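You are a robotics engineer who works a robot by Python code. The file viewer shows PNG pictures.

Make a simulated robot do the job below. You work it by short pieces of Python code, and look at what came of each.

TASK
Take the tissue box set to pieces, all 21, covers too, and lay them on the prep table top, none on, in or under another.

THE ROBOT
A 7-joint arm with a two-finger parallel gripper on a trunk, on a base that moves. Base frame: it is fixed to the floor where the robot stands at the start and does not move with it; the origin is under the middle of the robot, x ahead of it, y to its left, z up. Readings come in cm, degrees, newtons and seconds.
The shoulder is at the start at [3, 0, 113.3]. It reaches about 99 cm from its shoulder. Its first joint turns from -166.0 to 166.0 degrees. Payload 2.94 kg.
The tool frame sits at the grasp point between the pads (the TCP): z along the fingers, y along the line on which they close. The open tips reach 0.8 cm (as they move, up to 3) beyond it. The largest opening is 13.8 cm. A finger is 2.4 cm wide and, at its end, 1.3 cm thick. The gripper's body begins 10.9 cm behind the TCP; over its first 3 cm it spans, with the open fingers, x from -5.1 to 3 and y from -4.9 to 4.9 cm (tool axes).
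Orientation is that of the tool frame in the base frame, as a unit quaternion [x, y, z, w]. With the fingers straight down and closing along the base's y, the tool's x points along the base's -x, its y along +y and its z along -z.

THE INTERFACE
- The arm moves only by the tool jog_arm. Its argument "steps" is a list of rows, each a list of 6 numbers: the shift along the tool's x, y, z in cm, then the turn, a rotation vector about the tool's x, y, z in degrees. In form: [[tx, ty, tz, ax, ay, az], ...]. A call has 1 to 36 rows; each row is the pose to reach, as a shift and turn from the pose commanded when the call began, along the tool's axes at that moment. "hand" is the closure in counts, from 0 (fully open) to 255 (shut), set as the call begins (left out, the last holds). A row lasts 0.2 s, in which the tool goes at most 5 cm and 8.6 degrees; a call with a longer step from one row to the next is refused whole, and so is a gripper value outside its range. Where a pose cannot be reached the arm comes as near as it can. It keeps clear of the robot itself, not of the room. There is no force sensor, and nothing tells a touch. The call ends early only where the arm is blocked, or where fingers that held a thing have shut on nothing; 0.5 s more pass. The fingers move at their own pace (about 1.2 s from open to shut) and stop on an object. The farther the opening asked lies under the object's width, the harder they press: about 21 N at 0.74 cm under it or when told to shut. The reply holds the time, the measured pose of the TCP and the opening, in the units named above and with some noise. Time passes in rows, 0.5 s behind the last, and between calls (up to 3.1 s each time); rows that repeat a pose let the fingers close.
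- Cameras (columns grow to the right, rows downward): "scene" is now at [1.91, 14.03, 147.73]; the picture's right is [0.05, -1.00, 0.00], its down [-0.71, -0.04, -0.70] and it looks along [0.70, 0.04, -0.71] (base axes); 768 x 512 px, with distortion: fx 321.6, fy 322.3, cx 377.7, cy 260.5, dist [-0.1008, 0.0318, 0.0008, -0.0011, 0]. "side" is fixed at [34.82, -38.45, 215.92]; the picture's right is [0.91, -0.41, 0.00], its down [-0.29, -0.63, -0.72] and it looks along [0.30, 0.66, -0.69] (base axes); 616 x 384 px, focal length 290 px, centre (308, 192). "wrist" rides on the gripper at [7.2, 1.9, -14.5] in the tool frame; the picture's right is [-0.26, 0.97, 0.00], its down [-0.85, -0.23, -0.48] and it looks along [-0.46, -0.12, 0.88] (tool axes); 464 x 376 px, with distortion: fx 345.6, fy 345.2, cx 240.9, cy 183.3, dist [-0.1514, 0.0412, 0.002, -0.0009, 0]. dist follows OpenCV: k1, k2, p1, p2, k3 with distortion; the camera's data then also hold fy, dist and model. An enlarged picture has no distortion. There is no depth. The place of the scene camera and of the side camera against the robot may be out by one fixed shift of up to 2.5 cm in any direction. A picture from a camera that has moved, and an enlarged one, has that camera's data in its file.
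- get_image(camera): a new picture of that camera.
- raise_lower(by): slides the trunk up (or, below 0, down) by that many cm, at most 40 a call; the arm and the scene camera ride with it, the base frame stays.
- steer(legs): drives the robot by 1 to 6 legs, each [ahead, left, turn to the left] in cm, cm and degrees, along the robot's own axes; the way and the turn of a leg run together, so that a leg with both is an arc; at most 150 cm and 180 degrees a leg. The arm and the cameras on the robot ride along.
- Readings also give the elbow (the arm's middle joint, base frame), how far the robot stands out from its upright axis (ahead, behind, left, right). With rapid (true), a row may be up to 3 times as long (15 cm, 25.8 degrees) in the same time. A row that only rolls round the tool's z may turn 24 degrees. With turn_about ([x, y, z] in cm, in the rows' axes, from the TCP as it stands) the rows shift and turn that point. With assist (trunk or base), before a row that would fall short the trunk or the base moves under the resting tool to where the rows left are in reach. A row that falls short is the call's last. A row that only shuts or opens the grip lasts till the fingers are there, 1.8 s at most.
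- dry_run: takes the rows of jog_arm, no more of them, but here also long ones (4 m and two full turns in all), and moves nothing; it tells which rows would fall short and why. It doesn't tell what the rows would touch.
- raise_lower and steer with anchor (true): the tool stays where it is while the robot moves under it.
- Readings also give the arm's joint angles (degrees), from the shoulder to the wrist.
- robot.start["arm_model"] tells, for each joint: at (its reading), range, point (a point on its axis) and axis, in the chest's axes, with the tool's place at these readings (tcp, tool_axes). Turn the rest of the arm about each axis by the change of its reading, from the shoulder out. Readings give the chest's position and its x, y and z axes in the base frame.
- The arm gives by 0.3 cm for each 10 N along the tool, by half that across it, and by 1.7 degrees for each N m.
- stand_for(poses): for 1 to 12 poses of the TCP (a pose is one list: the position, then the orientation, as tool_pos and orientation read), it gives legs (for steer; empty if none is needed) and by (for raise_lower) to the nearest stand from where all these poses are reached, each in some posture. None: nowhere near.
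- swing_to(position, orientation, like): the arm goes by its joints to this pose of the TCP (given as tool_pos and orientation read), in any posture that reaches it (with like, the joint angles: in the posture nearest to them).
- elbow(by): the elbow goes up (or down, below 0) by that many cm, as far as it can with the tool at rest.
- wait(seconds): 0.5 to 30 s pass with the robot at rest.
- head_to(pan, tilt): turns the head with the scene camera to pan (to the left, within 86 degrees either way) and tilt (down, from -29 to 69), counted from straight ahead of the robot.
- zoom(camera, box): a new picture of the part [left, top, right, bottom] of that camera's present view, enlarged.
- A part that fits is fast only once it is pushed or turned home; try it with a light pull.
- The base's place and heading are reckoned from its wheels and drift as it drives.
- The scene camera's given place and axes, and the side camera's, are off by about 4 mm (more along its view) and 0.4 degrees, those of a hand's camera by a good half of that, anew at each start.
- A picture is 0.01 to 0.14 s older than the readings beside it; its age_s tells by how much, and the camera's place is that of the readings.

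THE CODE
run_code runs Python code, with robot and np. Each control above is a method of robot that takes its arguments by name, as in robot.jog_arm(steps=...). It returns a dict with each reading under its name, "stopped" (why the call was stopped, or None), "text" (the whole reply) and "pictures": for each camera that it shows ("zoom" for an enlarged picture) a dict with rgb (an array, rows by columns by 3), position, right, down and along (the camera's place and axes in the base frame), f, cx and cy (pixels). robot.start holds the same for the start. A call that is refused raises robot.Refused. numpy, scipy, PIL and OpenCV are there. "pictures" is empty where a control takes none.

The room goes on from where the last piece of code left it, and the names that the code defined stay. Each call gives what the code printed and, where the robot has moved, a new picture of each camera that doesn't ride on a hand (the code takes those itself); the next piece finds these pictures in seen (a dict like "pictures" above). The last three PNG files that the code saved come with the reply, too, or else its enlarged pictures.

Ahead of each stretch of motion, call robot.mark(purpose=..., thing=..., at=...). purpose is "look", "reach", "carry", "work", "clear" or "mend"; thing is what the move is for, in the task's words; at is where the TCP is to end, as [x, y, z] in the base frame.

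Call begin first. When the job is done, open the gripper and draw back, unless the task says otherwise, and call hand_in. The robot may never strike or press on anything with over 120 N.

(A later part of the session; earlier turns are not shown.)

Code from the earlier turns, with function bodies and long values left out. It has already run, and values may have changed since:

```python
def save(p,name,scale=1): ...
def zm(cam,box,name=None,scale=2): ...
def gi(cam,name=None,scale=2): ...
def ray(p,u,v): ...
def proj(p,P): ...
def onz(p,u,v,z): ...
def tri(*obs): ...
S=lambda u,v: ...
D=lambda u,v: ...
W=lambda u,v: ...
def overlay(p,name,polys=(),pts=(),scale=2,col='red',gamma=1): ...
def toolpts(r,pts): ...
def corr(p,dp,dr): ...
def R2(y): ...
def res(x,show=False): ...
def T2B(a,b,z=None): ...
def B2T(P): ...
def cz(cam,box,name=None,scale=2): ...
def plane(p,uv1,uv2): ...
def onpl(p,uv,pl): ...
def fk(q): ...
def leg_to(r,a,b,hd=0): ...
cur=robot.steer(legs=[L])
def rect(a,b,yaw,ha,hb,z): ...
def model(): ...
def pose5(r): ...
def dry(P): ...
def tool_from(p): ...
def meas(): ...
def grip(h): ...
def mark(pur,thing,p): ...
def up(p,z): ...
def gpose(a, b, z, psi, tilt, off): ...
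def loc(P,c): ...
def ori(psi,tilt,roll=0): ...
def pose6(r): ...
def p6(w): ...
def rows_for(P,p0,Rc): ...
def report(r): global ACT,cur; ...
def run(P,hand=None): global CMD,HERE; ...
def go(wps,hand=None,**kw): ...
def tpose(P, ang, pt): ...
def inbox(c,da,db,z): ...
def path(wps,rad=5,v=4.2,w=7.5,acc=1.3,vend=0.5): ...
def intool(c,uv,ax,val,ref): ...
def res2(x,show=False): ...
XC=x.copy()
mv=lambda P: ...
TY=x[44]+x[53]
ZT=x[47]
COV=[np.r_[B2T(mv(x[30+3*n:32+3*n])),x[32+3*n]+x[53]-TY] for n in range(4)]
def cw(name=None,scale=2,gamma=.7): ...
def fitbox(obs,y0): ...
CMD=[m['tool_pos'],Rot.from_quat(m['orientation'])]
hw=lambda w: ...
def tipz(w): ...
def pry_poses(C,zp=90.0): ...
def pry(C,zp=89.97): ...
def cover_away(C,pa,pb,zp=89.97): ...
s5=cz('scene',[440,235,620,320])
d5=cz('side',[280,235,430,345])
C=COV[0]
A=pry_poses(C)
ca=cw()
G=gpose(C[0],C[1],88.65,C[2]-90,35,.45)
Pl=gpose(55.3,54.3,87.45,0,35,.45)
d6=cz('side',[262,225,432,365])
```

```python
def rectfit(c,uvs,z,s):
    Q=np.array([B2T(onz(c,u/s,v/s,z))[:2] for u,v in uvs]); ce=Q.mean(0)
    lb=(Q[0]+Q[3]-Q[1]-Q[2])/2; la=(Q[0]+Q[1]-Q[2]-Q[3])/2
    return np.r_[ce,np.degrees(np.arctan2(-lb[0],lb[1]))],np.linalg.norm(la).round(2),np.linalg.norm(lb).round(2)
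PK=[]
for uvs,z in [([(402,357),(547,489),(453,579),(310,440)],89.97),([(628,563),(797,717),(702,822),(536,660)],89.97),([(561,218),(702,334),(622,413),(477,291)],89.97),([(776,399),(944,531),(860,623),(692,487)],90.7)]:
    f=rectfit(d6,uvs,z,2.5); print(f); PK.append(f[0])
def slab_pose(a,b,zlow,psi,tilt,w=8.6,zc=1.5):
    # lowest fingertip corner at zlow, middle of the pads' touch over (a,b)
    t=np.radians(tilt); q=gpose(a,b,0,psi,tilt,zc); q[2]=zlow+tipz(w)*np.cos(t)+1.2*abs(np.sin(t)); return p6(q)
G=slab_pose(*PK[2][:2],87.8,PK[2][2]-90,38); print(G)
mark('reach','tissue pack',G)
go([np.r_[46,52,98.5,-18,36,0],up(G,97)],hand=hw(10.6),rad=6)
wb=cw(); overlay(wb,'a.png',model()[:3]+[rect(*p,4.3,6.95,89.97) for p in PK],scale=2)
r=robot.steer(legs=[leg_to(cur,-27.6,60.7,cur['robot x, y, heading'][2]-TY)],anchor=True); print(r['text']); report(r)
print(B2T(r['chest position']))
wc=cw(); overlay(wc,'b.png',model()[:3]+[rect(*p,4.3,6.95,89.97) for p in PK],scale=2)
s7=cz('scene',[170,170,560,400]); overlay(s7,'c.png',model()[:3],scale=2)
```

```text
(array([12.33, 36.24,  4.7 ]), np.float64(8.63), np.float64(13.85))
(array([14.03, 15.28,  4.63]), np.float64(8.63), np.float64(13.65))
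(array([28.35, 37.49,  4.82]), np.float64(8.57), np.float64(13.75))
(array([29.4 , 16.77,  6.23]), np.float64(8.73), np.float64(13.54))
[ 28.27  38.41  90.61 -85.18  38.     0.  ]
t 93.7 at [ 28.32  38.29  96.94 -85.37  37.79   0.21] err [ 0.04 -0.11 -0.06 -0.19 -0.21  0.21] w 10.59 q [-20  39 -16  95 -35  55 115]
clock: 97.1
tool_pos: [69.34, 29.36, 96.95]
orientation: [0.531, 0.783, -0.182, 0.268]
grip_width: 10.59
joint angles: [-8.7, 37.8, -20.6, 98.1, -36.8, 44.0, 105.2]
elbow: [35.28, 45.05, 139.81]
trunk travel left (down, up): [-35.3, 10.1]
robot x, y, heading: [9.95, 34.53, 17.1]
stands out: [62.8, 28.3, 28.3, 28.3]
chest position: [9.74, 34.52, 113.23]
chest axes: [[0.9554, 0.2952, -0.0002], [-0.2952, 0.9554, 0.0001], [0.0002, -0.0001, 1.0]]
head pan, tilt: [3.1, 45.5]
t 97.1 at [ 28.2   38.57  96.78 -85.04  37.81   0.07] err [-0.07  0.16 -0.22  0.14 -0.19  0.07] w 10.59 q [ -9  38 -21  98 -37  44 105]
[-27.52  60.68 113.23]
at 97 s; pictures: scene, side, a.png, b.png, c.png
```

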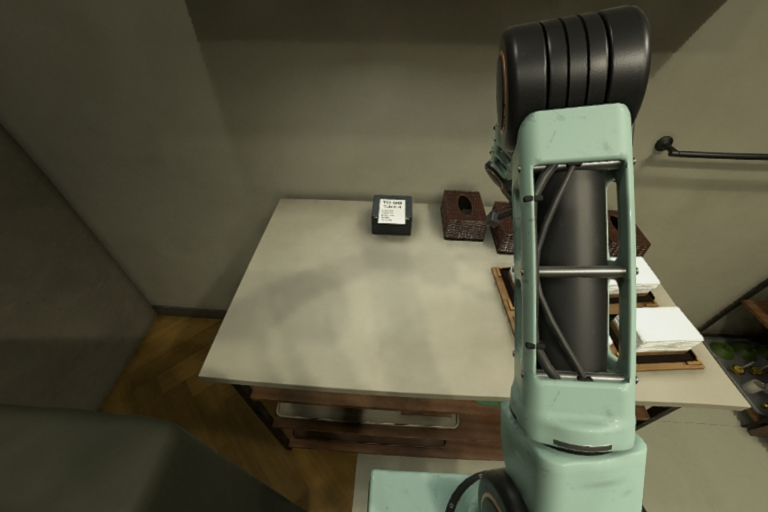

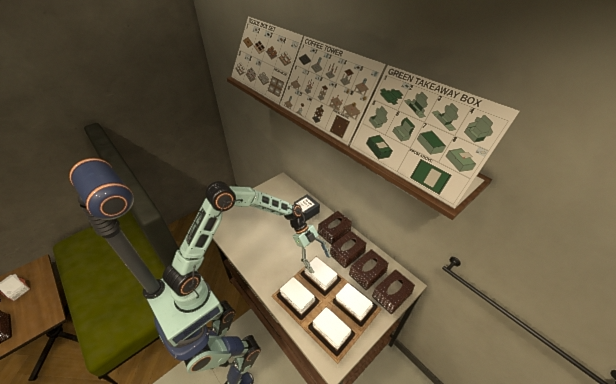

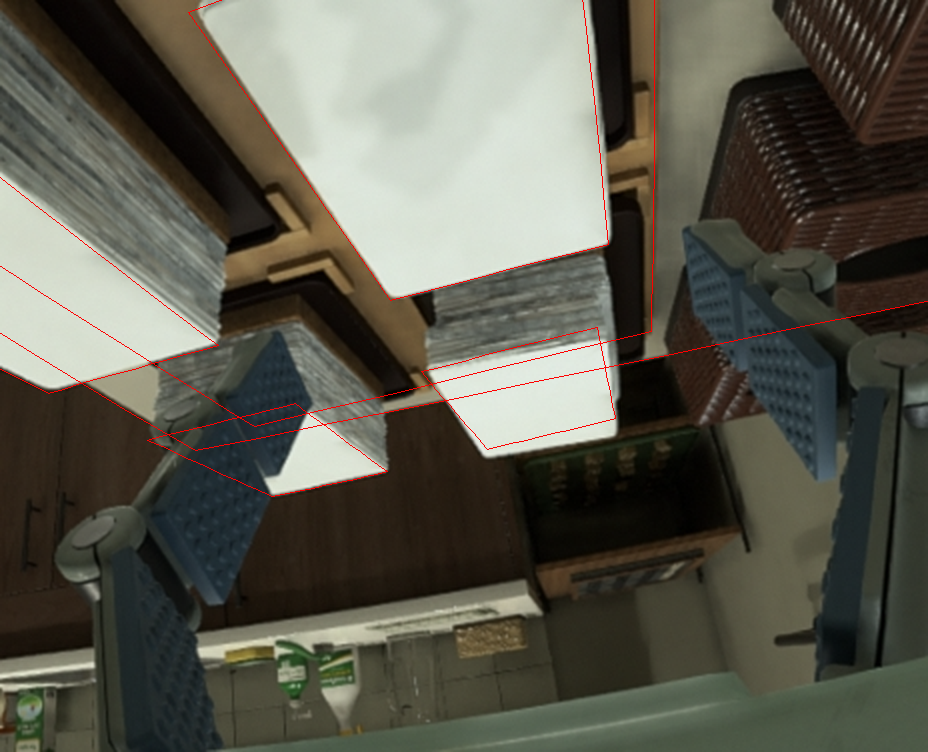

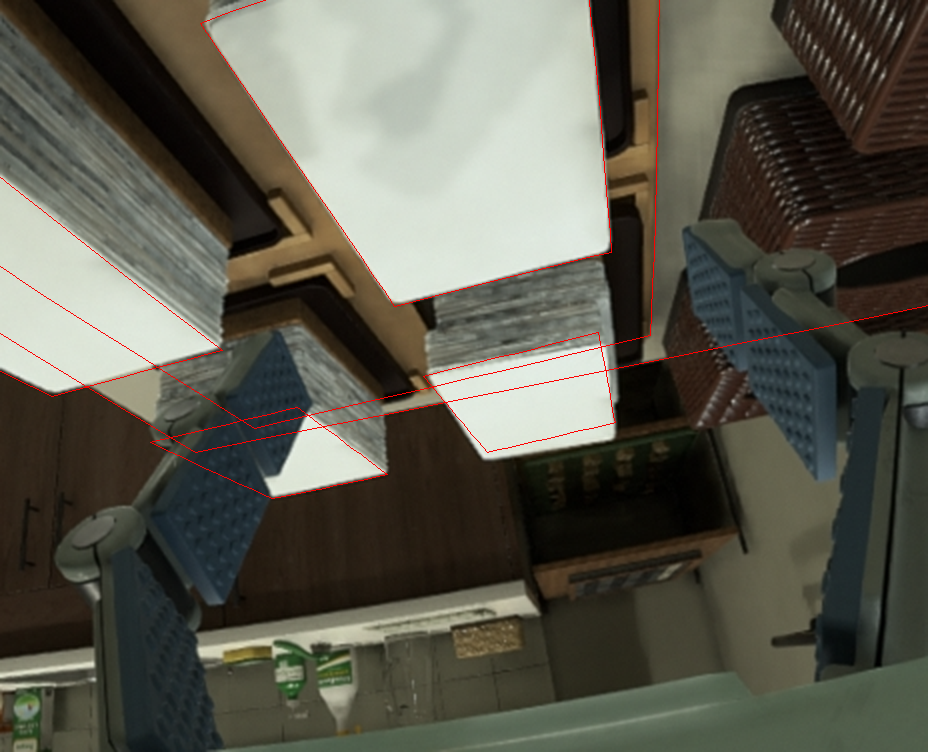

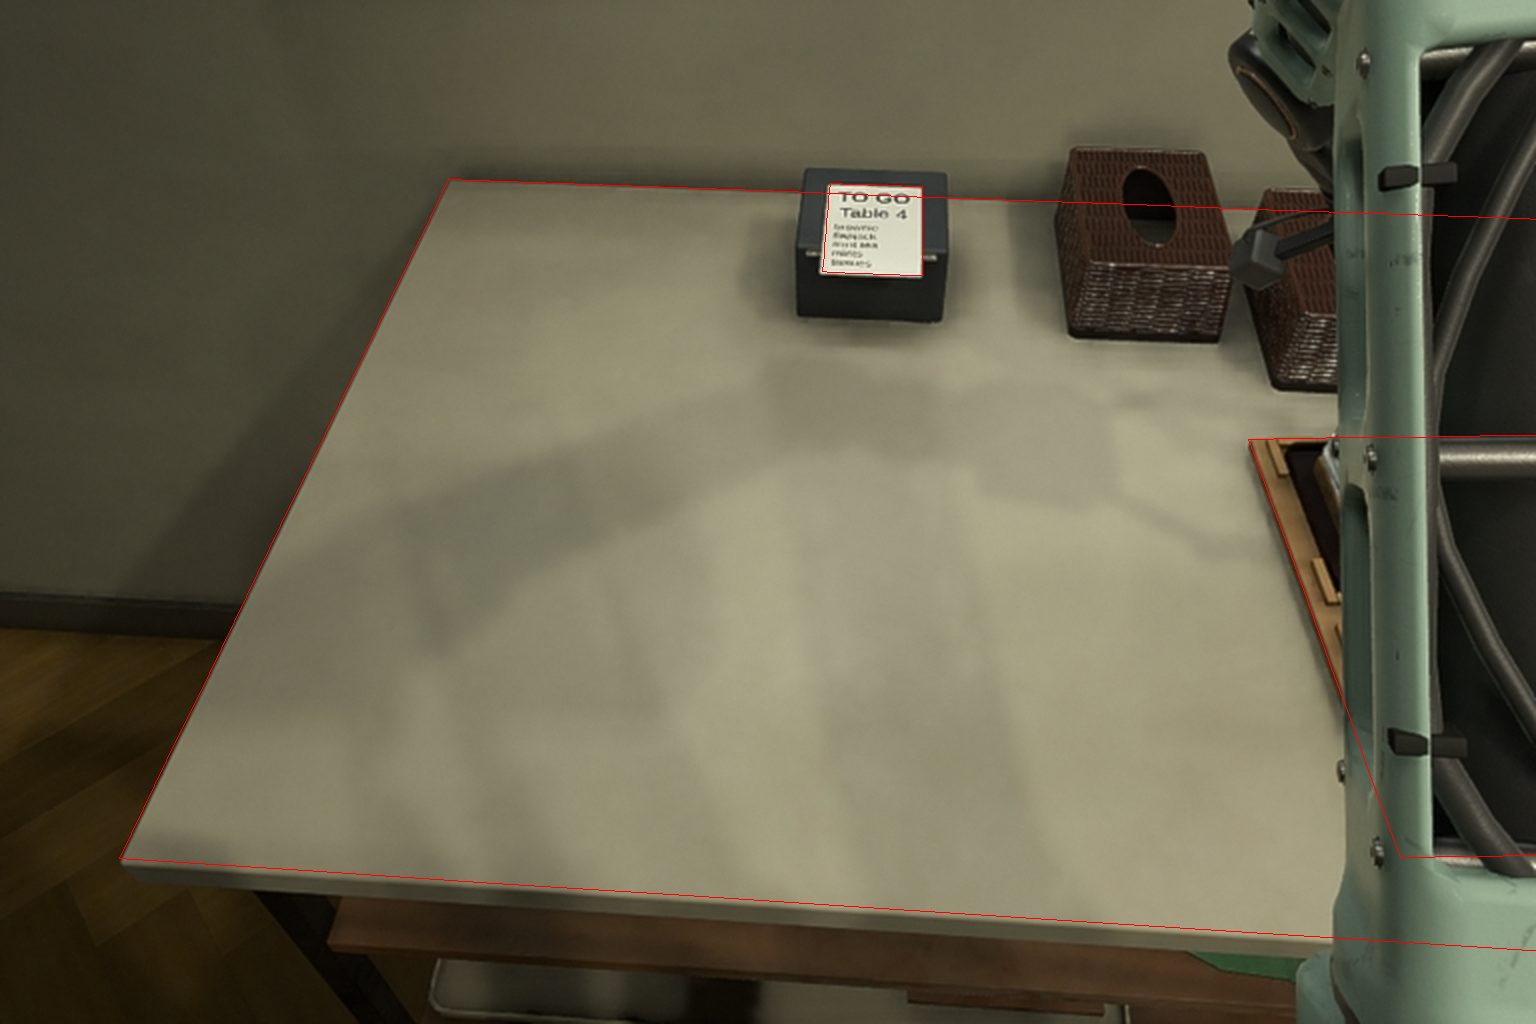

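```python
q=(ACT[:3]+B2T(cur['tool_pos']))/2; HERE=np.r_[q+[0,0,.03],-85.05,38,0]; CMD=[T2B(*HERE[:3]),ori(*HERE[3:])]; print(HERE)
print('cover4 front',[B2T(onz(s7,u/2,v/2,ZT)) for u,v in[(1070,337),(1220,343),(797,317),(942,321)]])
Pl=slab_pose(54.5,90.3,87.8-5.33,0,38)
for q in [Pl,slab_pose(39,110.8,82.5,0,38)]:
    print(robot.dry_run(steps=rows_for([G,up(G,96),up(q,96),q],*CMD))['text'])
go([G]); r=grip(hw(7.9)); cw('a.png')
mark('carry','tissue pack',Pl)
go([up(G,96.5),up(Pl,96)+[-1,0,0,0,0,0],up(Pl,Pl[2]+.7)],rad=[3,3])
d8=cz('side',[285,240,365,300]); overlay(d8,'b.png',[rect(*PK[2],4.3,6.95,87.4)],scale=2)
cw('c.png')
```

```text
[ 28.14  38.58  96.89 -85.05  38.     0.  ]
cover4 front [array([47.01, 60.44, 82.07]), array([47.05, 48.49, 82.07]), array([48.05, 82.61, 82.07]), array([48.31, 70.73, 82.07])]
every row is in reach
every row is in reach
t 99.0 at [ 28.39  38.39  90.57 -85.    37.82   0.14] err [ 0.11 -0.01 -0.04  0.18 -0.18  0.14] w 10.59 q [-10  45 -22  98 -38  38 110]
t 99.8 at [ 28.37  38.41  90.75 -85.01  37.91   0.06] err [ 0.1   0.01  0.15  0.17 -0.09  0.06] w 8.78 q [-10  45 -22  98 -38  38 110]
t 104.7 at [53.77 90.35 85.93 -0.05 37.9   0.3 ] err [ 0.19  0.05 -0.04 -0.05 -0.1   0.3 ] w 8.78 q [-22  74  10  44 -44  33  53]
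at 105 s; pictures: scene, side, a.png, b.png, c.png
```

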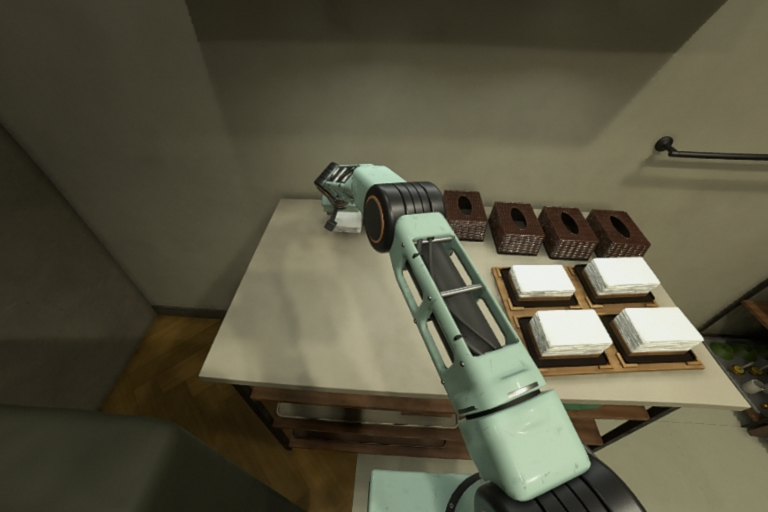

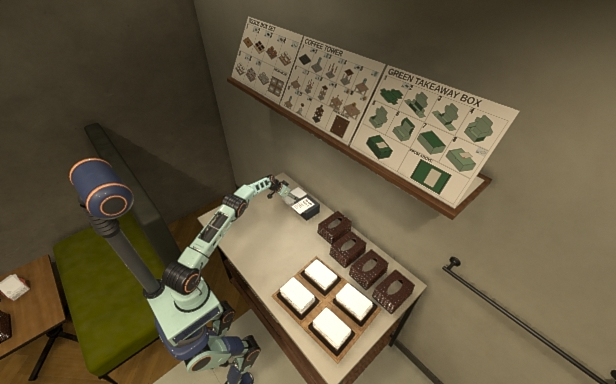

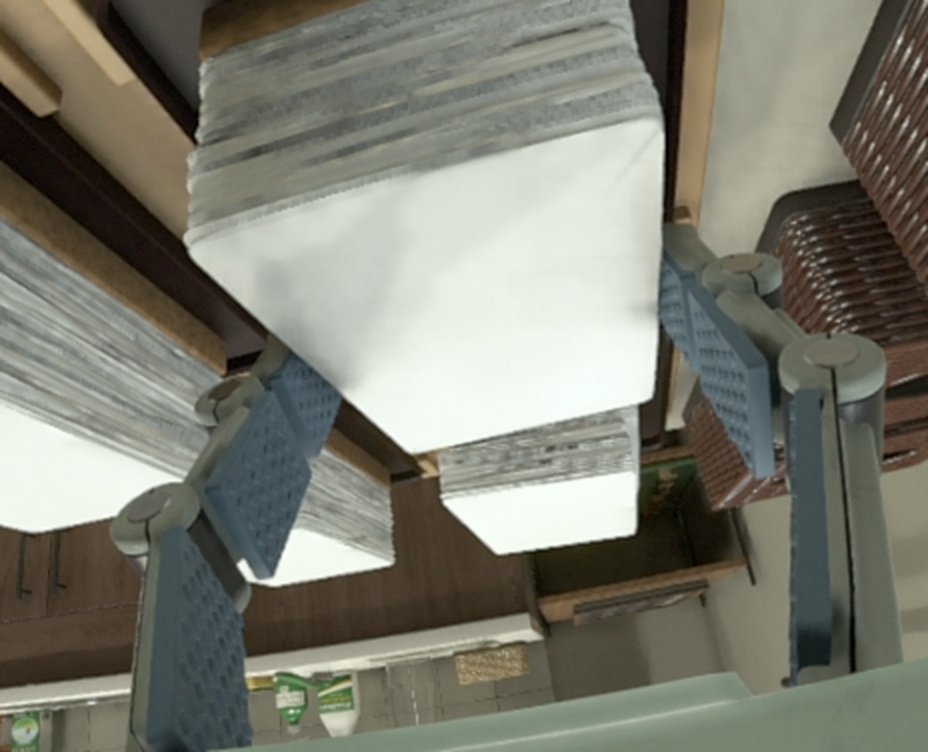

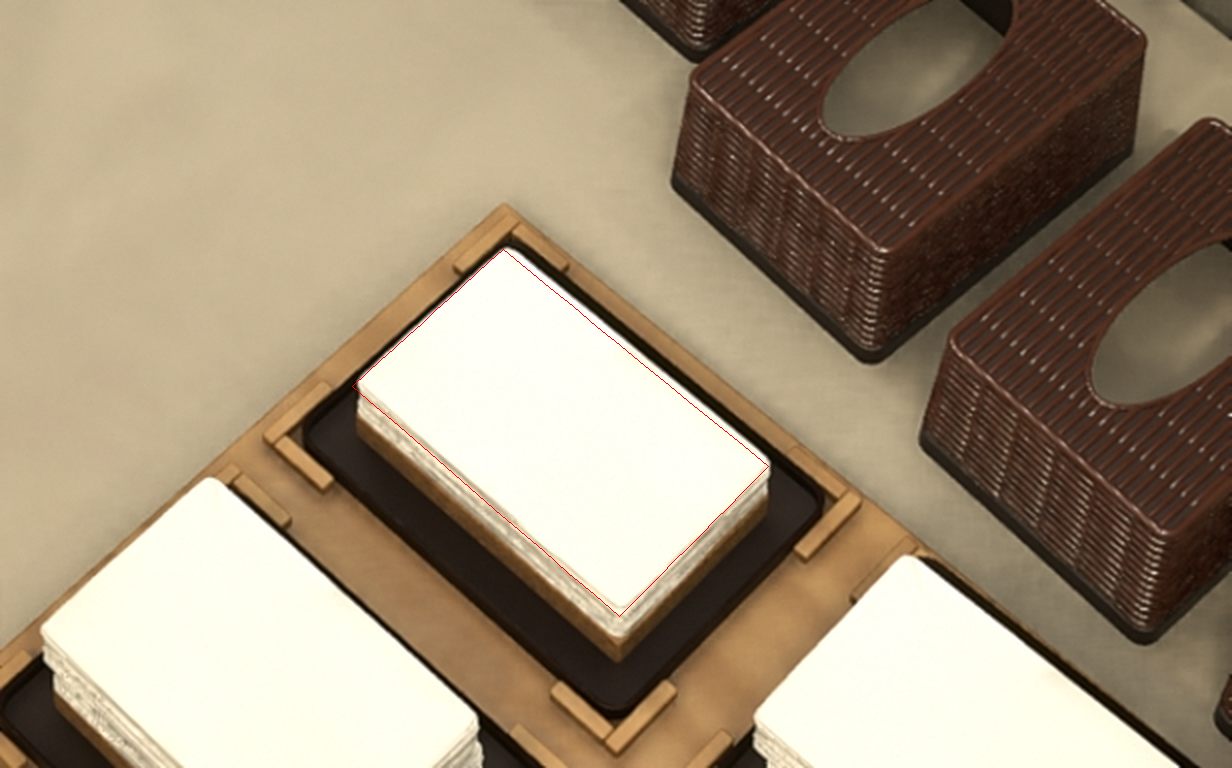

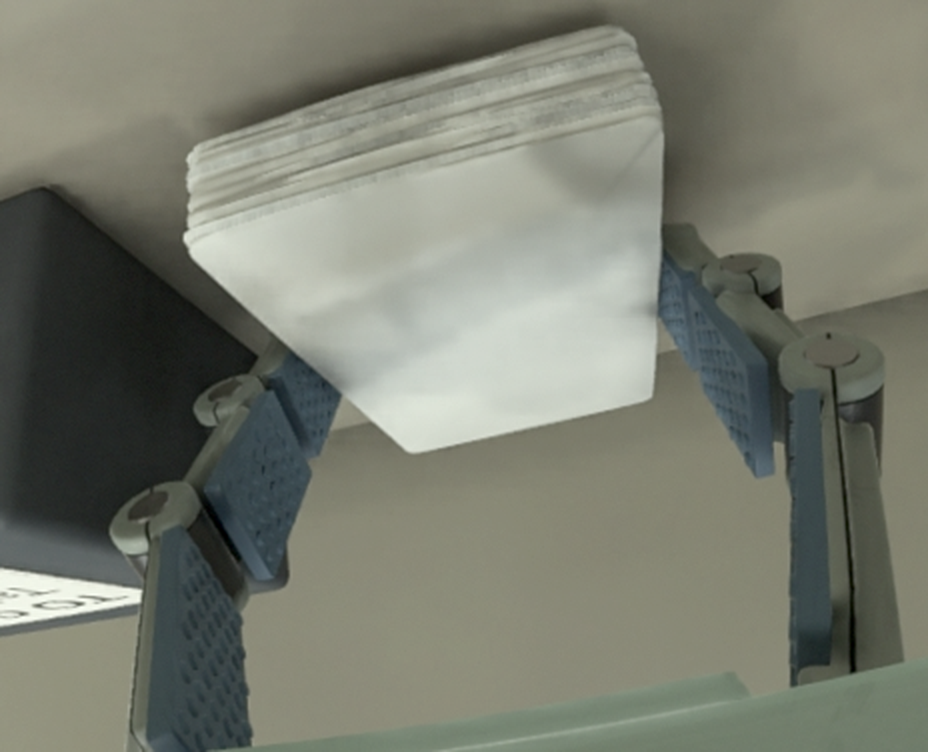

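```python
go([up(Pl,85.38)],acc=.3,vend=.25)
mark('clear','tissue pack',up(Pl,95)); grip(hw(10.2))
s9=cz('scene',[495,240,715,385]); overlay(s9,'a.png',scale=2,gamma=.8)
d9=cz('side',[320,272,392,330]); overlay(d9,'b.png',scale=2,gamma=.8)
```

```text
t 105.3 at [53.58 90.3  85.52 -0.01 37.88  0.3 ] err [ 0.01 -0.    0.14 -0.01 -0.12  0.3 ] w 8.78 q [-22  74  10  44 -44  33  53]
t 105.8 at [53.58 90.3  85.5   0.   37.91  0.3 ] err [ 0.    0.    0.12  0.   -0.09  0.3 ] w 10.18 q [-22  74  10  44 -44  33  53]
at 106 s; pictures: scene, side, a.png, b.png
```

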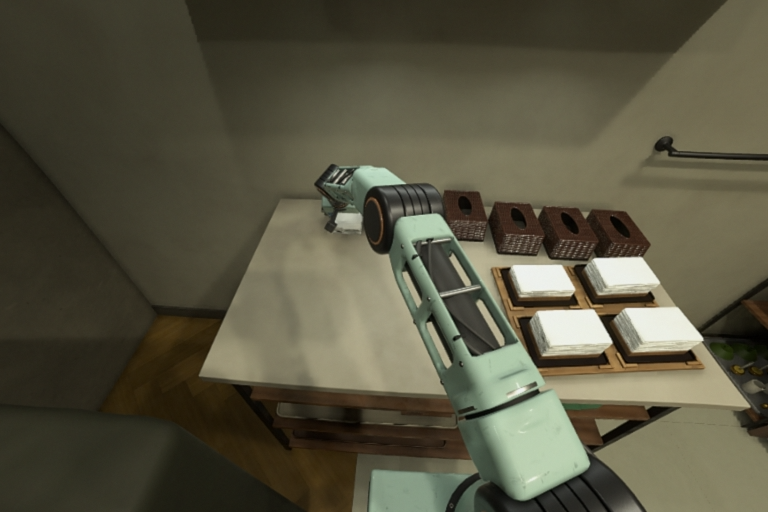

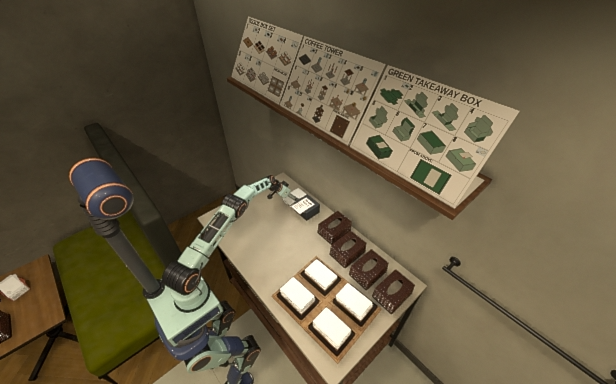

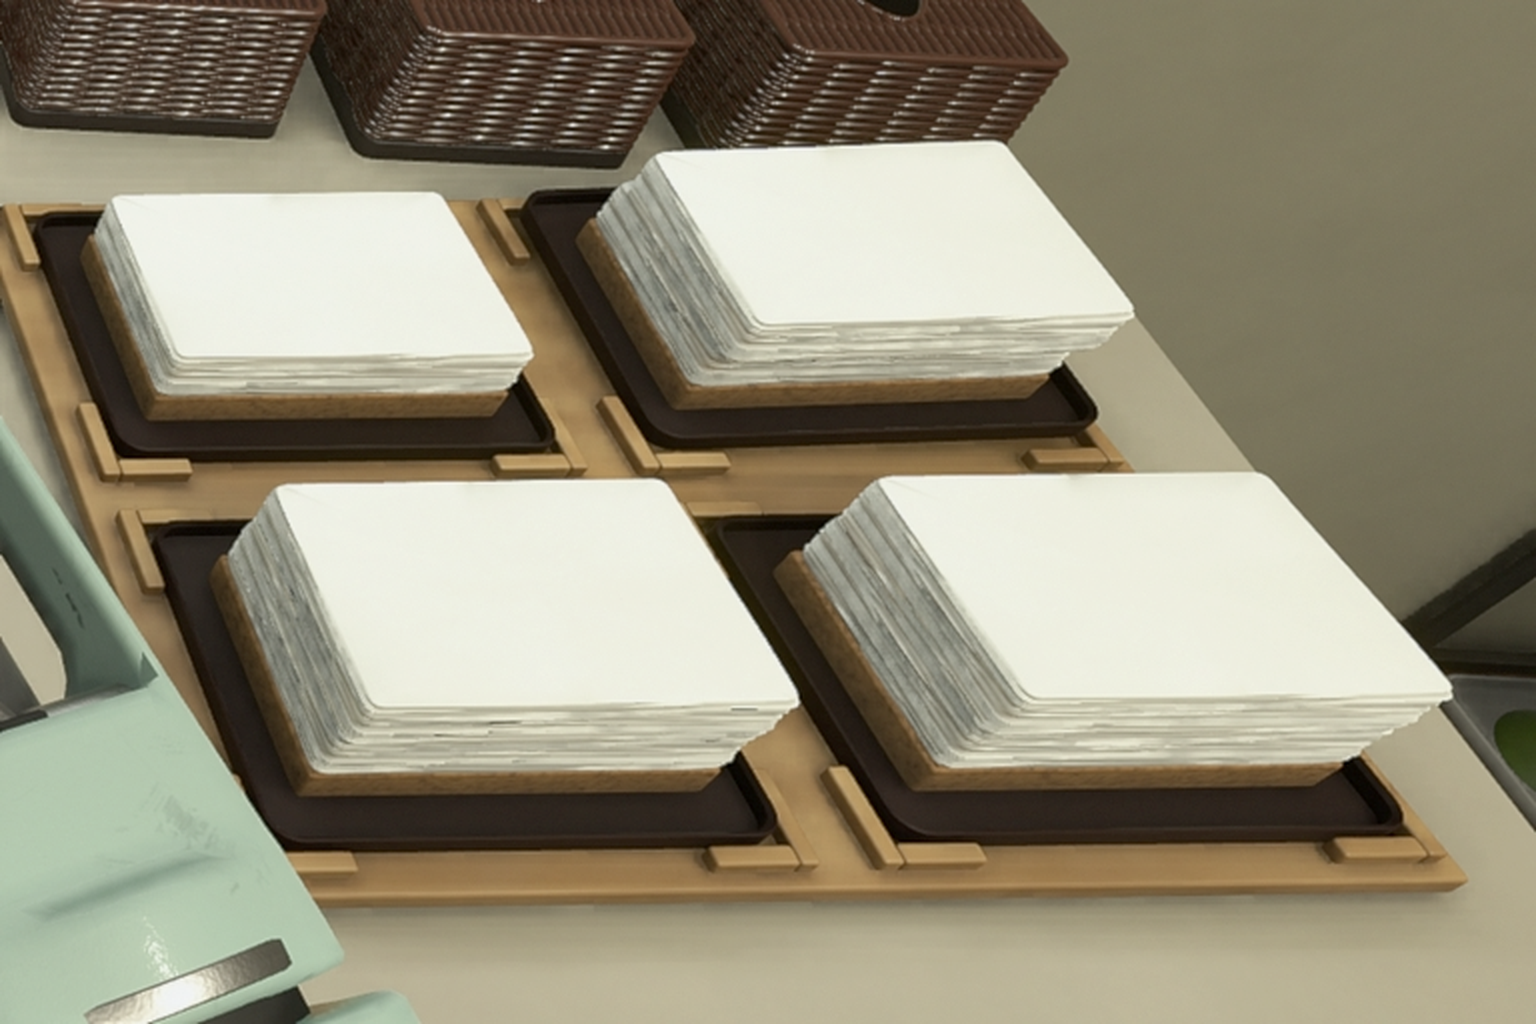

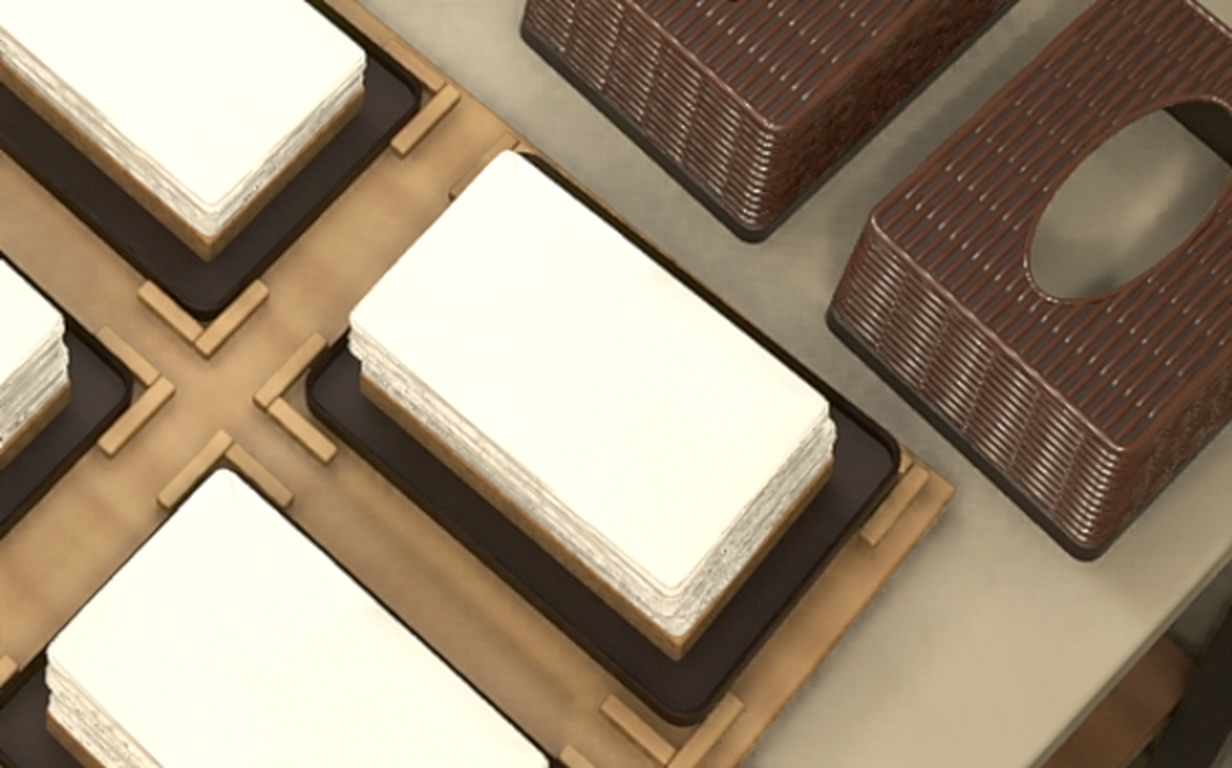

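```python
def quad(c1,s1,u1,c2,s2_,u2):
    Q=np.array([B2T(tri((c1,a[0]/s1,a[1]/s1),(c2,b[0]/s2_,b[1]/s2_))[0]) for a,b in zip(u1,u2)])
    lb=(Q[0]+Q[3]-Q[1]-Q[2])/2; la=(Q[0]+Q[1]-Q[2]-Q[3])/2
    out=np.r_[Q.mean(0),np.degrees([np.arctan2(-lb[0],lb[1]),np.arctan2(lb[2],lb[1]),np.arctan2(la[2],la[0])]),np.linalg.norm(la),np.linalg.norm(lb)]
    return out
print('BR',quad(s9,2,[(658,154),(1001,142),(1131,311),(760,323)],d9,2,[(510,149),(827,406),(672,588),(351,316)]))
print('BL2',quad(s9,2,[(114,196),(440,193),(531,351),(183,357)],d8,2,[(509,247),(771,462),(620,607),(358,382)]))
print('FL',quad(s9,2,[(278,485),(661,479),(796,700),(372,707)],d6,2.5,[(402,358),(546,489),(453,578),(311,440)]))
print('FR',quad(s9,2,[(882,477),(1263,473),(1448,692),(1030,698)],d6,2.5,[(628,564),(796,717),(702,821),(537,660)]))
```

```text
BR [29.41 16.76 90.5   4.38 -1.86  3.42  8.41 13.63]
BL2 [28.52 37.47 87.55  5.12  0.63 -0.34  8.53 13.61]
FL [12.38 36.27 89.91  5.11  0.78  0.24  8.52 13.67]
FR [14.04 15.28 89.97  4.83  0.42  0.47  8.5  13.54]
at 106 s; pictures: none, as the robot has not moved
```

```python
def low(p,w=8.8):
    t=np.radians(p[4]); return p[2]-tipz(w)*np.cos(t)-1.2*abs(np.sin(t))
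def at_low(p,z,w=8.8): return up(p,p[2]+z-low(p,w))
def move_pack(src,ztop,dst,tilt,dt=0,roll=0,zin=93,zout=93,slant=0,name=None):
    a,b,yaw=src; zb=ztop-2.55
    G=slab_pose(a,b,zb+.45,yaw-90,tilt+dt); G[5]=roll; G[0]-=1.3*np.sin(np.radians(roll))
    mark('reach','tissue pack',G); go([at_low(HERE,zin),at_low(G,zin),G],rad=[2.8,2.3],vend=.35)
    z0=ACT[2]; r=grip(hw(8.1)); assert 8.5<r['grip_width']<9.05,r['grip_width']
    Pl=slab_pose(*dst,ZT+.45+.12+max(0,ACT[2]-z0),0,tilt)
    mark('carry','tissue pack',Pl)
    s=np.array([-slant,0,0,0,0,0])
    if slant: go([at_low(G,zout),at_low(Pl,zout)+s,at_low(Pl,85)+s,at_low(Pl,83.6),Pl],rad=[2.3,3,.7,.6],vend=.25)
    else: go([at_low(G,zout),at_low(Pl,zout),Pl],rad=[2.3,4],vend=.25)
    assert 8.5<cur['grip_width']<9.05
    if name: cw(name,1.5)
    mark('clear','tissue pack',Pl); grip(hw(10.1))
move_pack((12.35,36.25,4.7),89.95,(38.9,110.7),38,name='a.png')
move_pack((29.41,16.76,4.4),90.58,(38.9,99.3),20,dt=2.3,roll=3.3,zin=93.5,zout=93.5,name='b.png')
s10=cz('scene',[495,240,715,385]); d10=cz('side',[320,272,392,330]); overlay(d10,'c.png',scale=2,gamma=.8)
```

```text
t 110.9 at [ 12.33  37.22  90.73 -85.41  38.08   0.2 ] err [ 0.05  0.05  0.08 -0.11  0.08  0.2 ] w 10.18 q [-21  34 -37 131 -57  21 131]
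t 112.2 at [ 12.27  37.24  90.76 -85.39  38.06   0.13] err [ 0.    0.07  0.1  -0.09  0.06  0.13] w 8.81 q [-21  34 -37 131 -57  21 131]
t 117.9 at [ 38.03 110.84  85.65  -0.1   37.97   0.19] err [ 0.06  0.14  0.17 -0.1  -0.03  0.19] w 8.81 q [-46  73   4  46 -47  43  77]
t 118.4 at [ 38.05 110.85  85.66  -0.1   37.98   0.19] err [ 0.07  0.15  0.18 -0.1  -0.02  0.19] w 10.12 q [-46  73   4  46 -47  43  77]
t 124.8 at [ 29.42  17.28  91.34 -85.46  22.3    3.54] err [ 0.13 -0.05 -0.02  0.14 -0.    0.24] w 10.12 q [ 30  52  -7  72 -16  41  64]
t 125.8 at [ 29.41  17.29  91.37 -85.45  22.33   3.57] err [ 0.12 -0.04  0.01  0.15  0.03  0.27] w 8.79 q [ 30  52  -7  72 -16  41  64]
t 131.6 at [38.38 99.48 85.69 -0.24 20.13  0.18] err [-0.01  0.18  0.14 -0.24  0.13  0.18] w 8.79 q [-29  65  15  55 -34  47  54]
t 132.2 at [38.38 99.5  85.72 -0.18 20.18  0.17] err [-0.    0.2   0.18 -0.18  0.18  0.17] w 10.12 q [-28  65  17  56 -36  48  55]
at 132 s; pictures: scene, side, a.png, b.png, c.png
```

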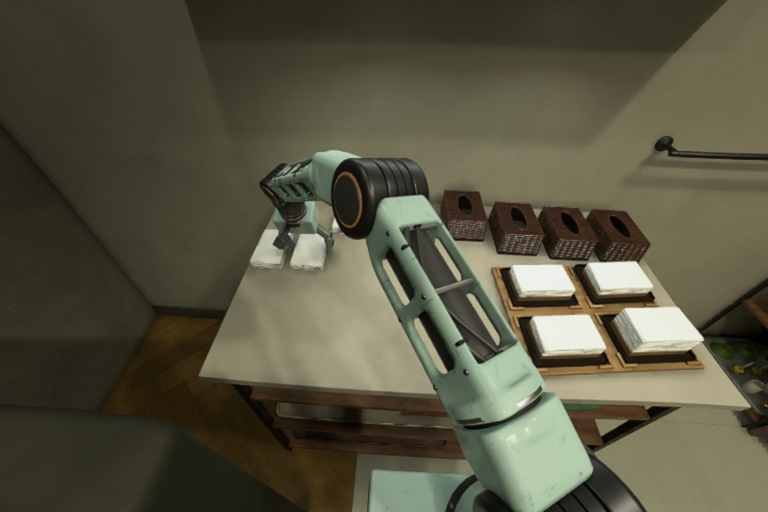

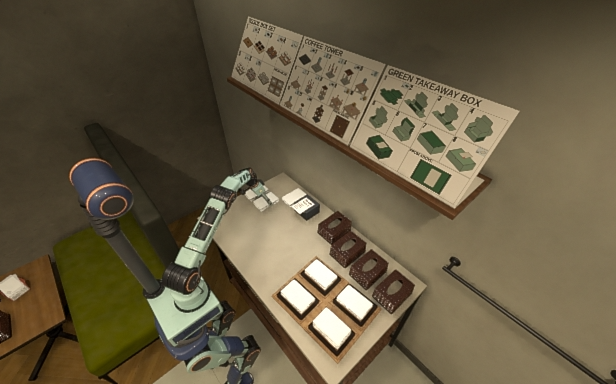

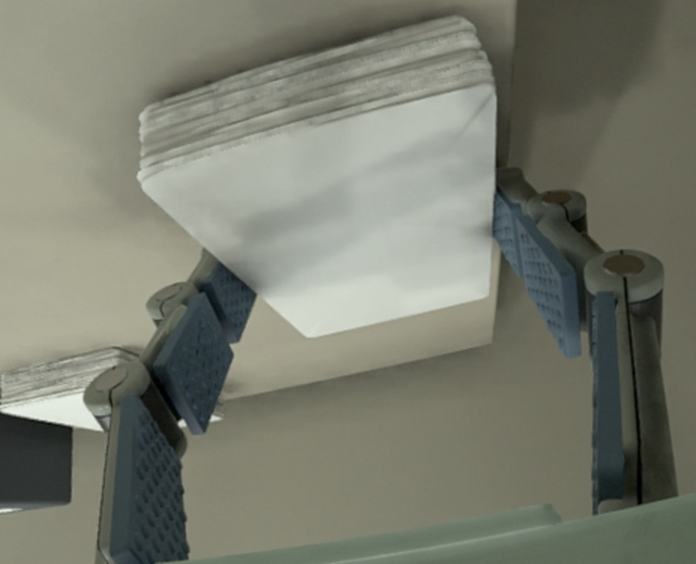

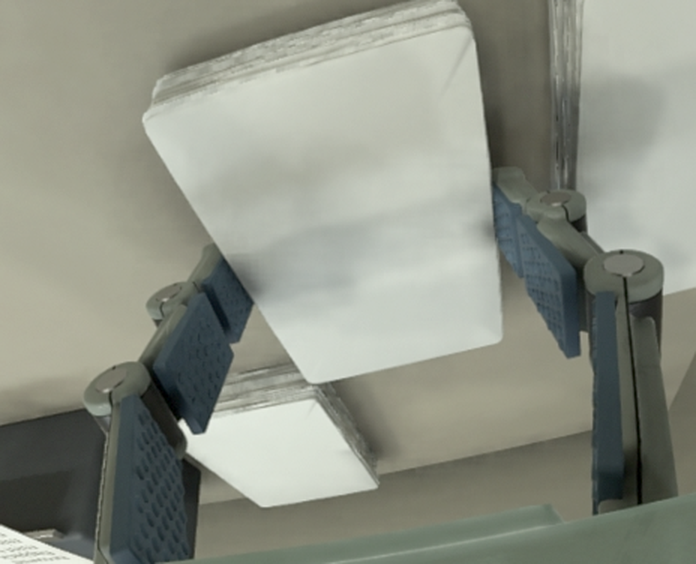

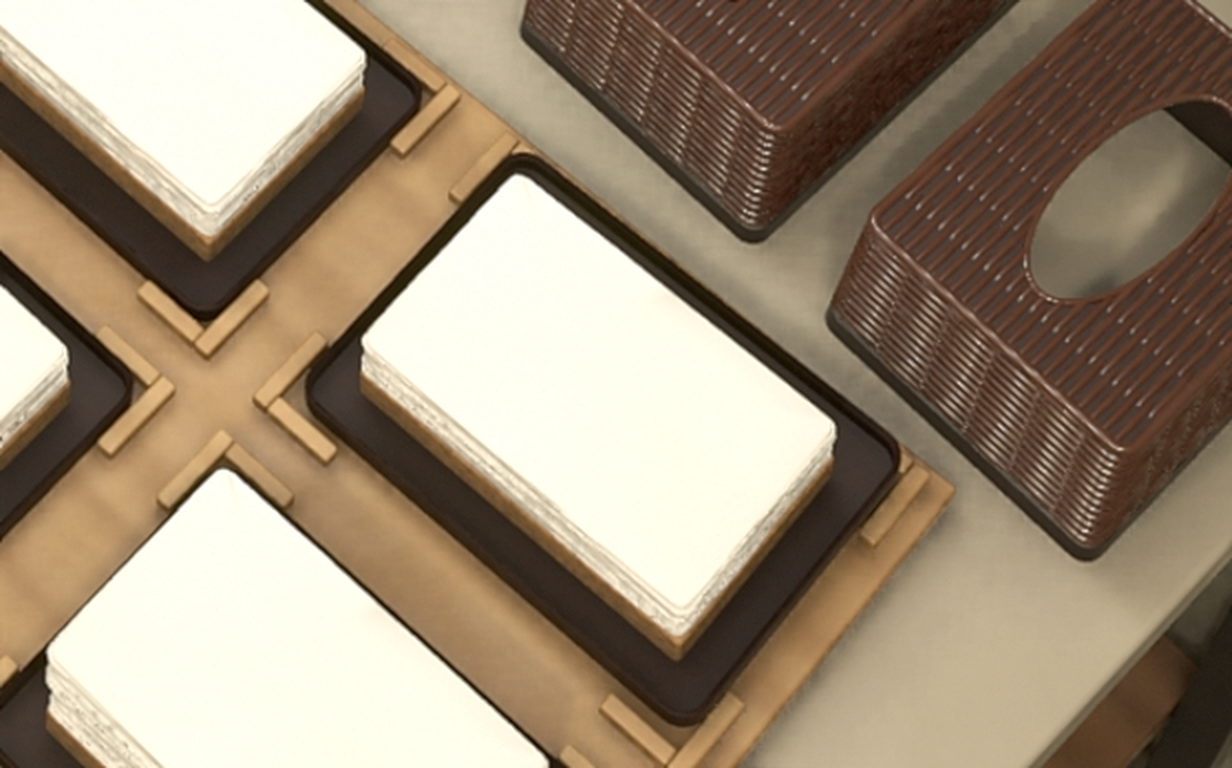

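```python
f=rectfit(d10,[(519,173),(834,425),(680,604),(363,336)],88.05,2); print(f)
move_pack((f[0][0],f[0][1],4.6),88.05,(38.9,88.0),12,dt=2.3,roll=3.3,zin=93,zout=93,name='a.png')
move_pack((14.03,15.28,4.65),89.95,(38.7,76.7),0,slant=2.5,name='b.png')
d11=cz('side',[240,170,430,360]); overlay(d11,'c.png',scale=2.5,gamma=.9)
```

```text
(array([30.22, 16.71,  5.36]), np.float64(8.61), np.float64(13.54))
t 138.2 at [ 29.95  17.09  88.88 -85.55  14.01   3.19] err [-0.17  0.01  0.09 -0.15 -0.29 -0.11] w 10.12 q [ 35  58  -2  62 -10  49  56]
t 139.3 at [ 29.93  17.09  88.92 -85.54  14.02   3.25] err [-0.19  0.01  0.13 -0.14 -0.28 -0.05] w 8.8 q [ 35  58  -2  62 -10  49  56]
t 144.8 at [38.57 88.18 85.67 -0.27 12.22  0.51] err [-0.01  0.18  0.17 -0.27  0.22  0.51] w 8.8 q [-15  60  19  65 -29  48  42]
t 145.4 at [38.59 88.11 85.67 -0.17 12.13  0.14] err [-0.    0.11  0.17 -0.17  0.13  0.14] w 10.11 q [-15  60  19  65 -29  48  42]
t 150.9 at [ 14.19  15.27  90.33 -85.47  -0.19  -0.  ] err [ 0.16 -0.01 -0.15 -0.12 -0.19 -0.  ] w 10.11 q [51 48  1 77 -1 55 36]
t 152.4 at [ 14.17  15.26  90.37 -85.48  -0.16   0.  ] err [ 0.14 -0.02 -0.1  -0.13 -0.16  0.  ] w 8.79 q [51 48  1 77 -1 55 36]
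t 157.6 at [38.73 76.89 85.31 -0.02  0.2   0.37] err [ 0.03  0.19  0.   -0.02  0.2   0.37] w 8.79 q [ -3  63  23  59 -23  61  26]
t 158.4 at [38.65 76.88 85.39 -0.06 -0.33  0.31] err [-0.05  0.18  0.08 -0.06 -0.33  0.31] w 10.1 q [ -3  64  23  58 -23  62  25]
at 158 s; pictures: scene, side, a.png, b.png, c.png
```

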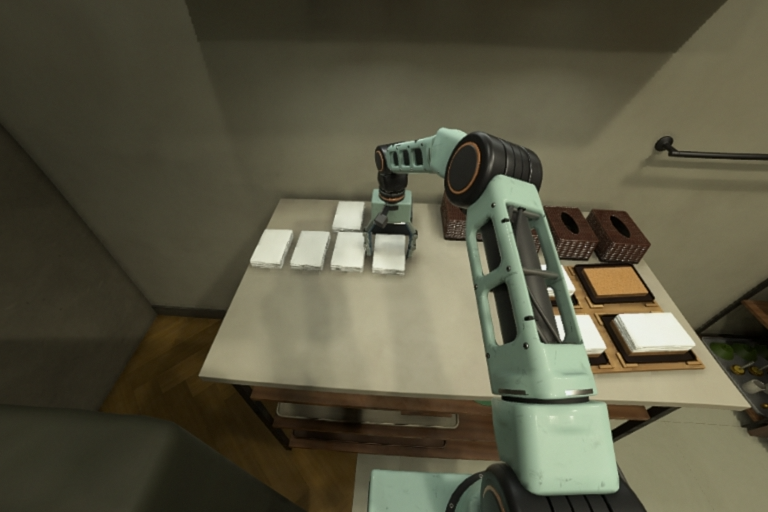

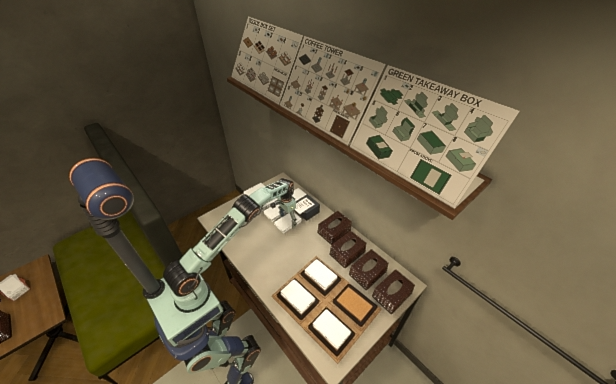

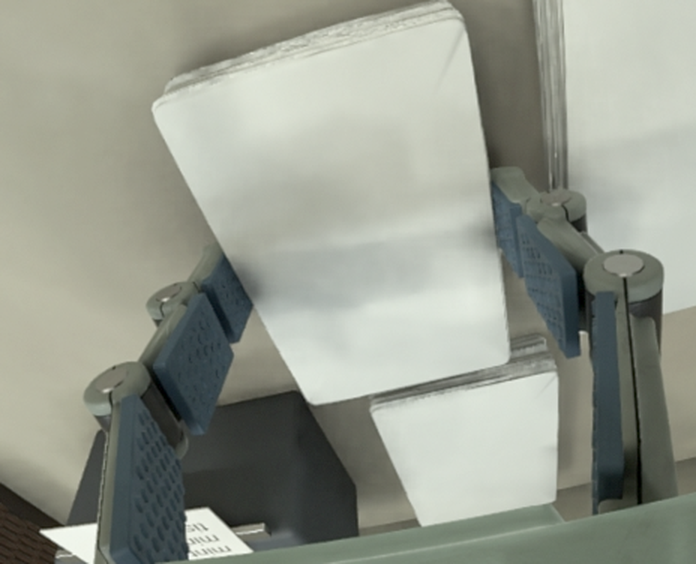

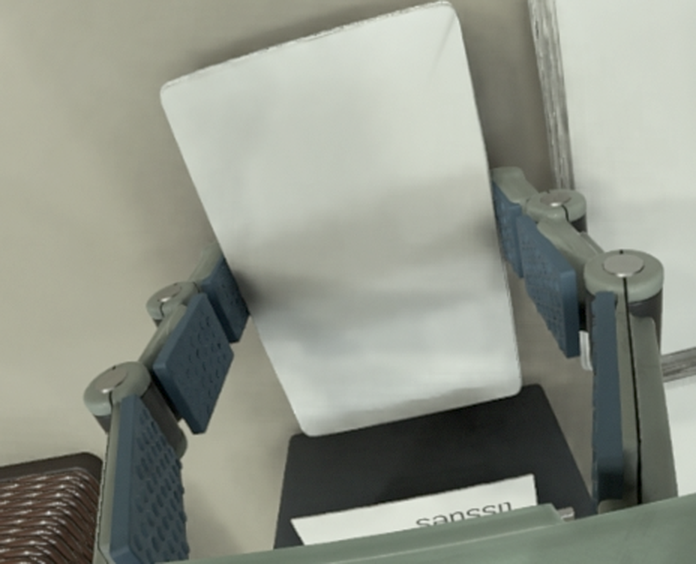

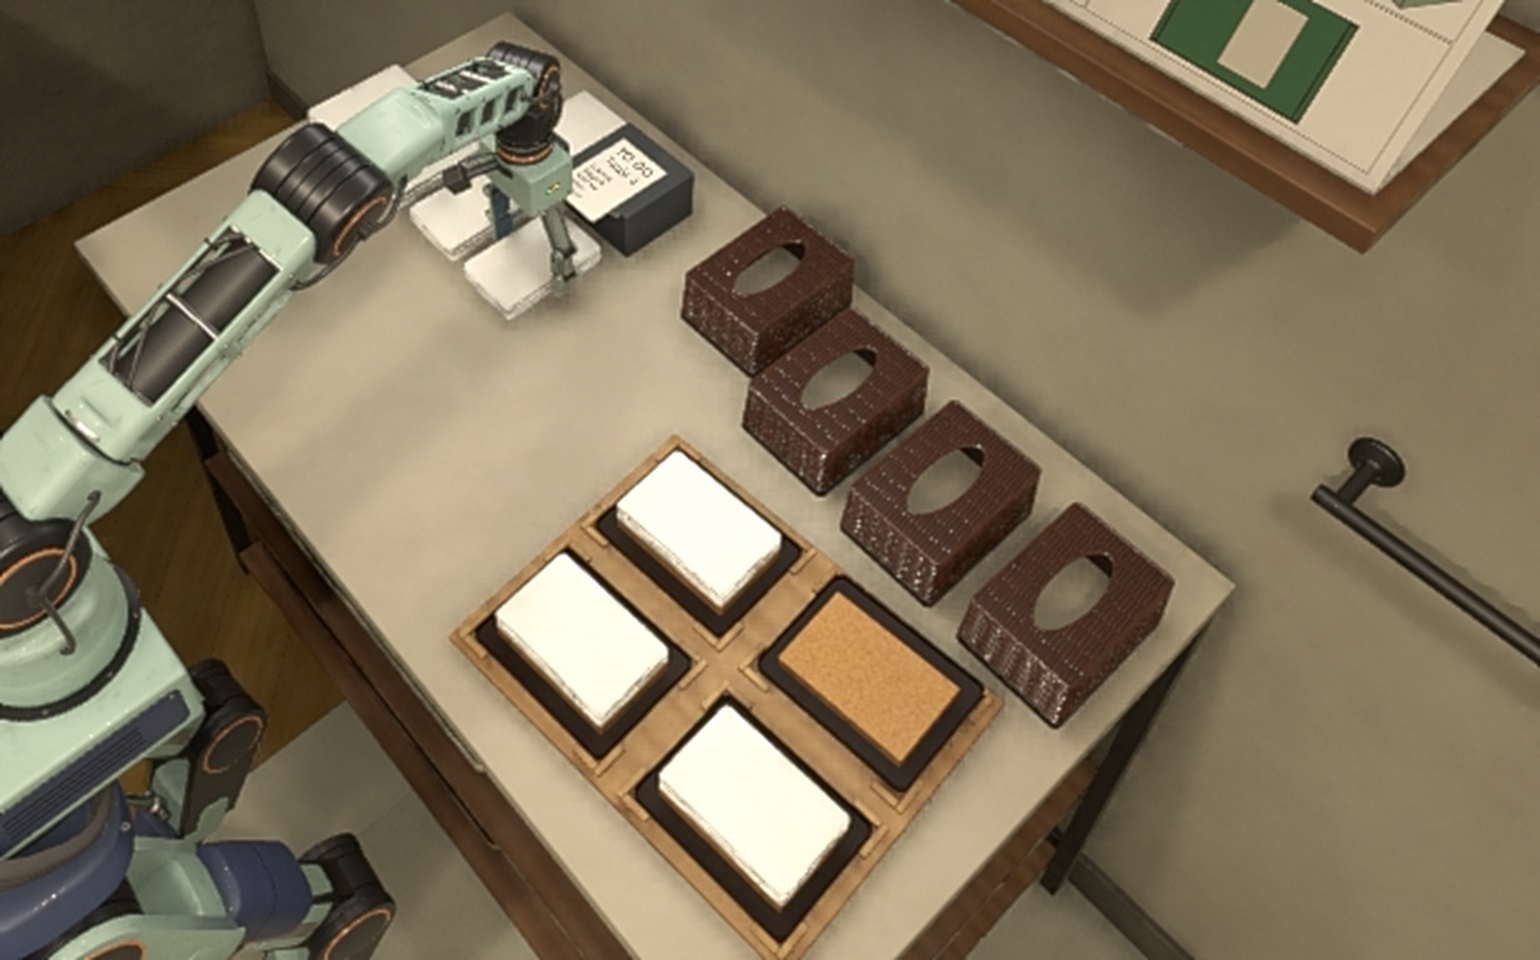

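```python
fl=rectfit(d11,[(565,552),(668,651),(600,716),(496,611)],87.42,2.5); fr=rectfit(d11,[(728,703),(849,820),(781,897),(659,774)],87.42,2.5); bl=rectfit(d11,[(676,450),(781,538),(720,597),(617,504)],87.42,2.5); print(fl,fr,bl)
move_pack((28.52,37.47,4.7),87.42,(38.7,65.5),0,zin=92.5,zout=92.5)
move_pack((fr[0][0],fr[0][1],4.65),87.42,(38.7,54.3),0,zin=92.5,zout=92.5,name='a.png')
move_pack((fl[0][0],fl[0][1],4.65),87.42,(23.4,106),0,zin=90.5,zout=90.5)
d12=cz('side',[268,250,388,366]); overlay(d12,'b.png',scale=2.5,gamma=.8)
s12=cz('scene',[485,245,715,390]); overlay(s12,'c.png',scale=2,gamma=.7)
```

```text
(array([12.67, 36.25,  3.52]), np.float64(8.63), np.float64(13.97)) (array([14.19, 15.19,  3.39]), np.float64(8.68), np.float64(13.89)) (array([28.5 , 37.52,  3.73]), np.float64(8.66), np.float64(14.0))
t 162.9 at [ 28.62  37.59  87.96 -85.23  -0.28   0.17] err [ 0.1   0.12  0.02  0.07 -0.28  0.17] w 10.1 q [27 47  5 83 -4 50 64]
t 164.0 at [ 28.52  37.76  88.22 -85.28  -0.24   0.27] err [ 0.    0.29  0.28  0.02 -0.24  0.27] w 8.82 q [27 47  5 83 -4 50 65]
t 168.1 at [38.81 65.7  85.66 -0.11 -0.12  0.02] err [ 0.11  0.2   0.14 -0.11 -0.12  0.02] w 8.82 q [  7  60  21  65 -22  58  16]
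t 168.7 at [38.81 65.69 85.69 -0.1  -0.08  0.01] err [ 0.11  0.19  0.16 -0.1  -0.08  0.01] w 10.1 q [  7  60  21  65 -22  58  16]
t 173.5 at [ 14.09  15.3   87.92 -85.52  -0.37  -0.12] err [-0.1   0.1  -0.03 -0.17 -0.37 -0.12] w 10.1 q [52 50  3 77 -3 53 38]
t 174.3 at [ 14.09  15.28  87.95 -85.52  -0.34  -0.11] err [-0.1   0.09  0.01 -0.17 -0.34 -0.11] w 8.8 q [52 50  3 77 -3 53 38]
t 178.7 at [38.67 54.62 85.27 -0.12  0.2   0.11] err [-0.03  0.32 -0.03 -0.12  0.2   0.11] w 8.8 q [ 17  60  22  66 -22  58   6]
t 179.5 at [38.67 54.63 85.28 -0.13  0.2   0.1 ] err [-0.03  0.33 -0.02 -0.13  0.2   0.1 ] w 10.12 q [ 17  60  22  66 -22  58   6]
t 183.5 at [ 12.84  36.32  88.05 -85.56  -0.26  -0.04] err [ 0.17  0.07  0.1  -0.21 -0.26 -0.04] w 10.12 q [ 37  32   4 114  -3  35  55]
t 184.0 at [ 12.82  36.32  88.07 -85.56  -0.27  -0.03] err [ 0.15  0.08  0.12 -0.21 -0.27 -0.03] w 8.81 q [ 37  32   4 114  -3  35  55]
t 189.3 at [ 23.34 106.17  85.47  -0.01   0.06   0.26] err [-0.06  0.17  0.18 -0.01  0.06  0.26] w 8.81 q [-31  66  27  56 -27  64  56]
t 189.8 at [ 23.35 106.16  85.46  -0.     0.07   0.28] err [-0.05  0.16  0.17 -0.    0.07  0.28] w 10.11 q [-31  65  27  56 -27  64  56]
at 190 s; pictures: scene, side, a.png, b.png, c.png
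```

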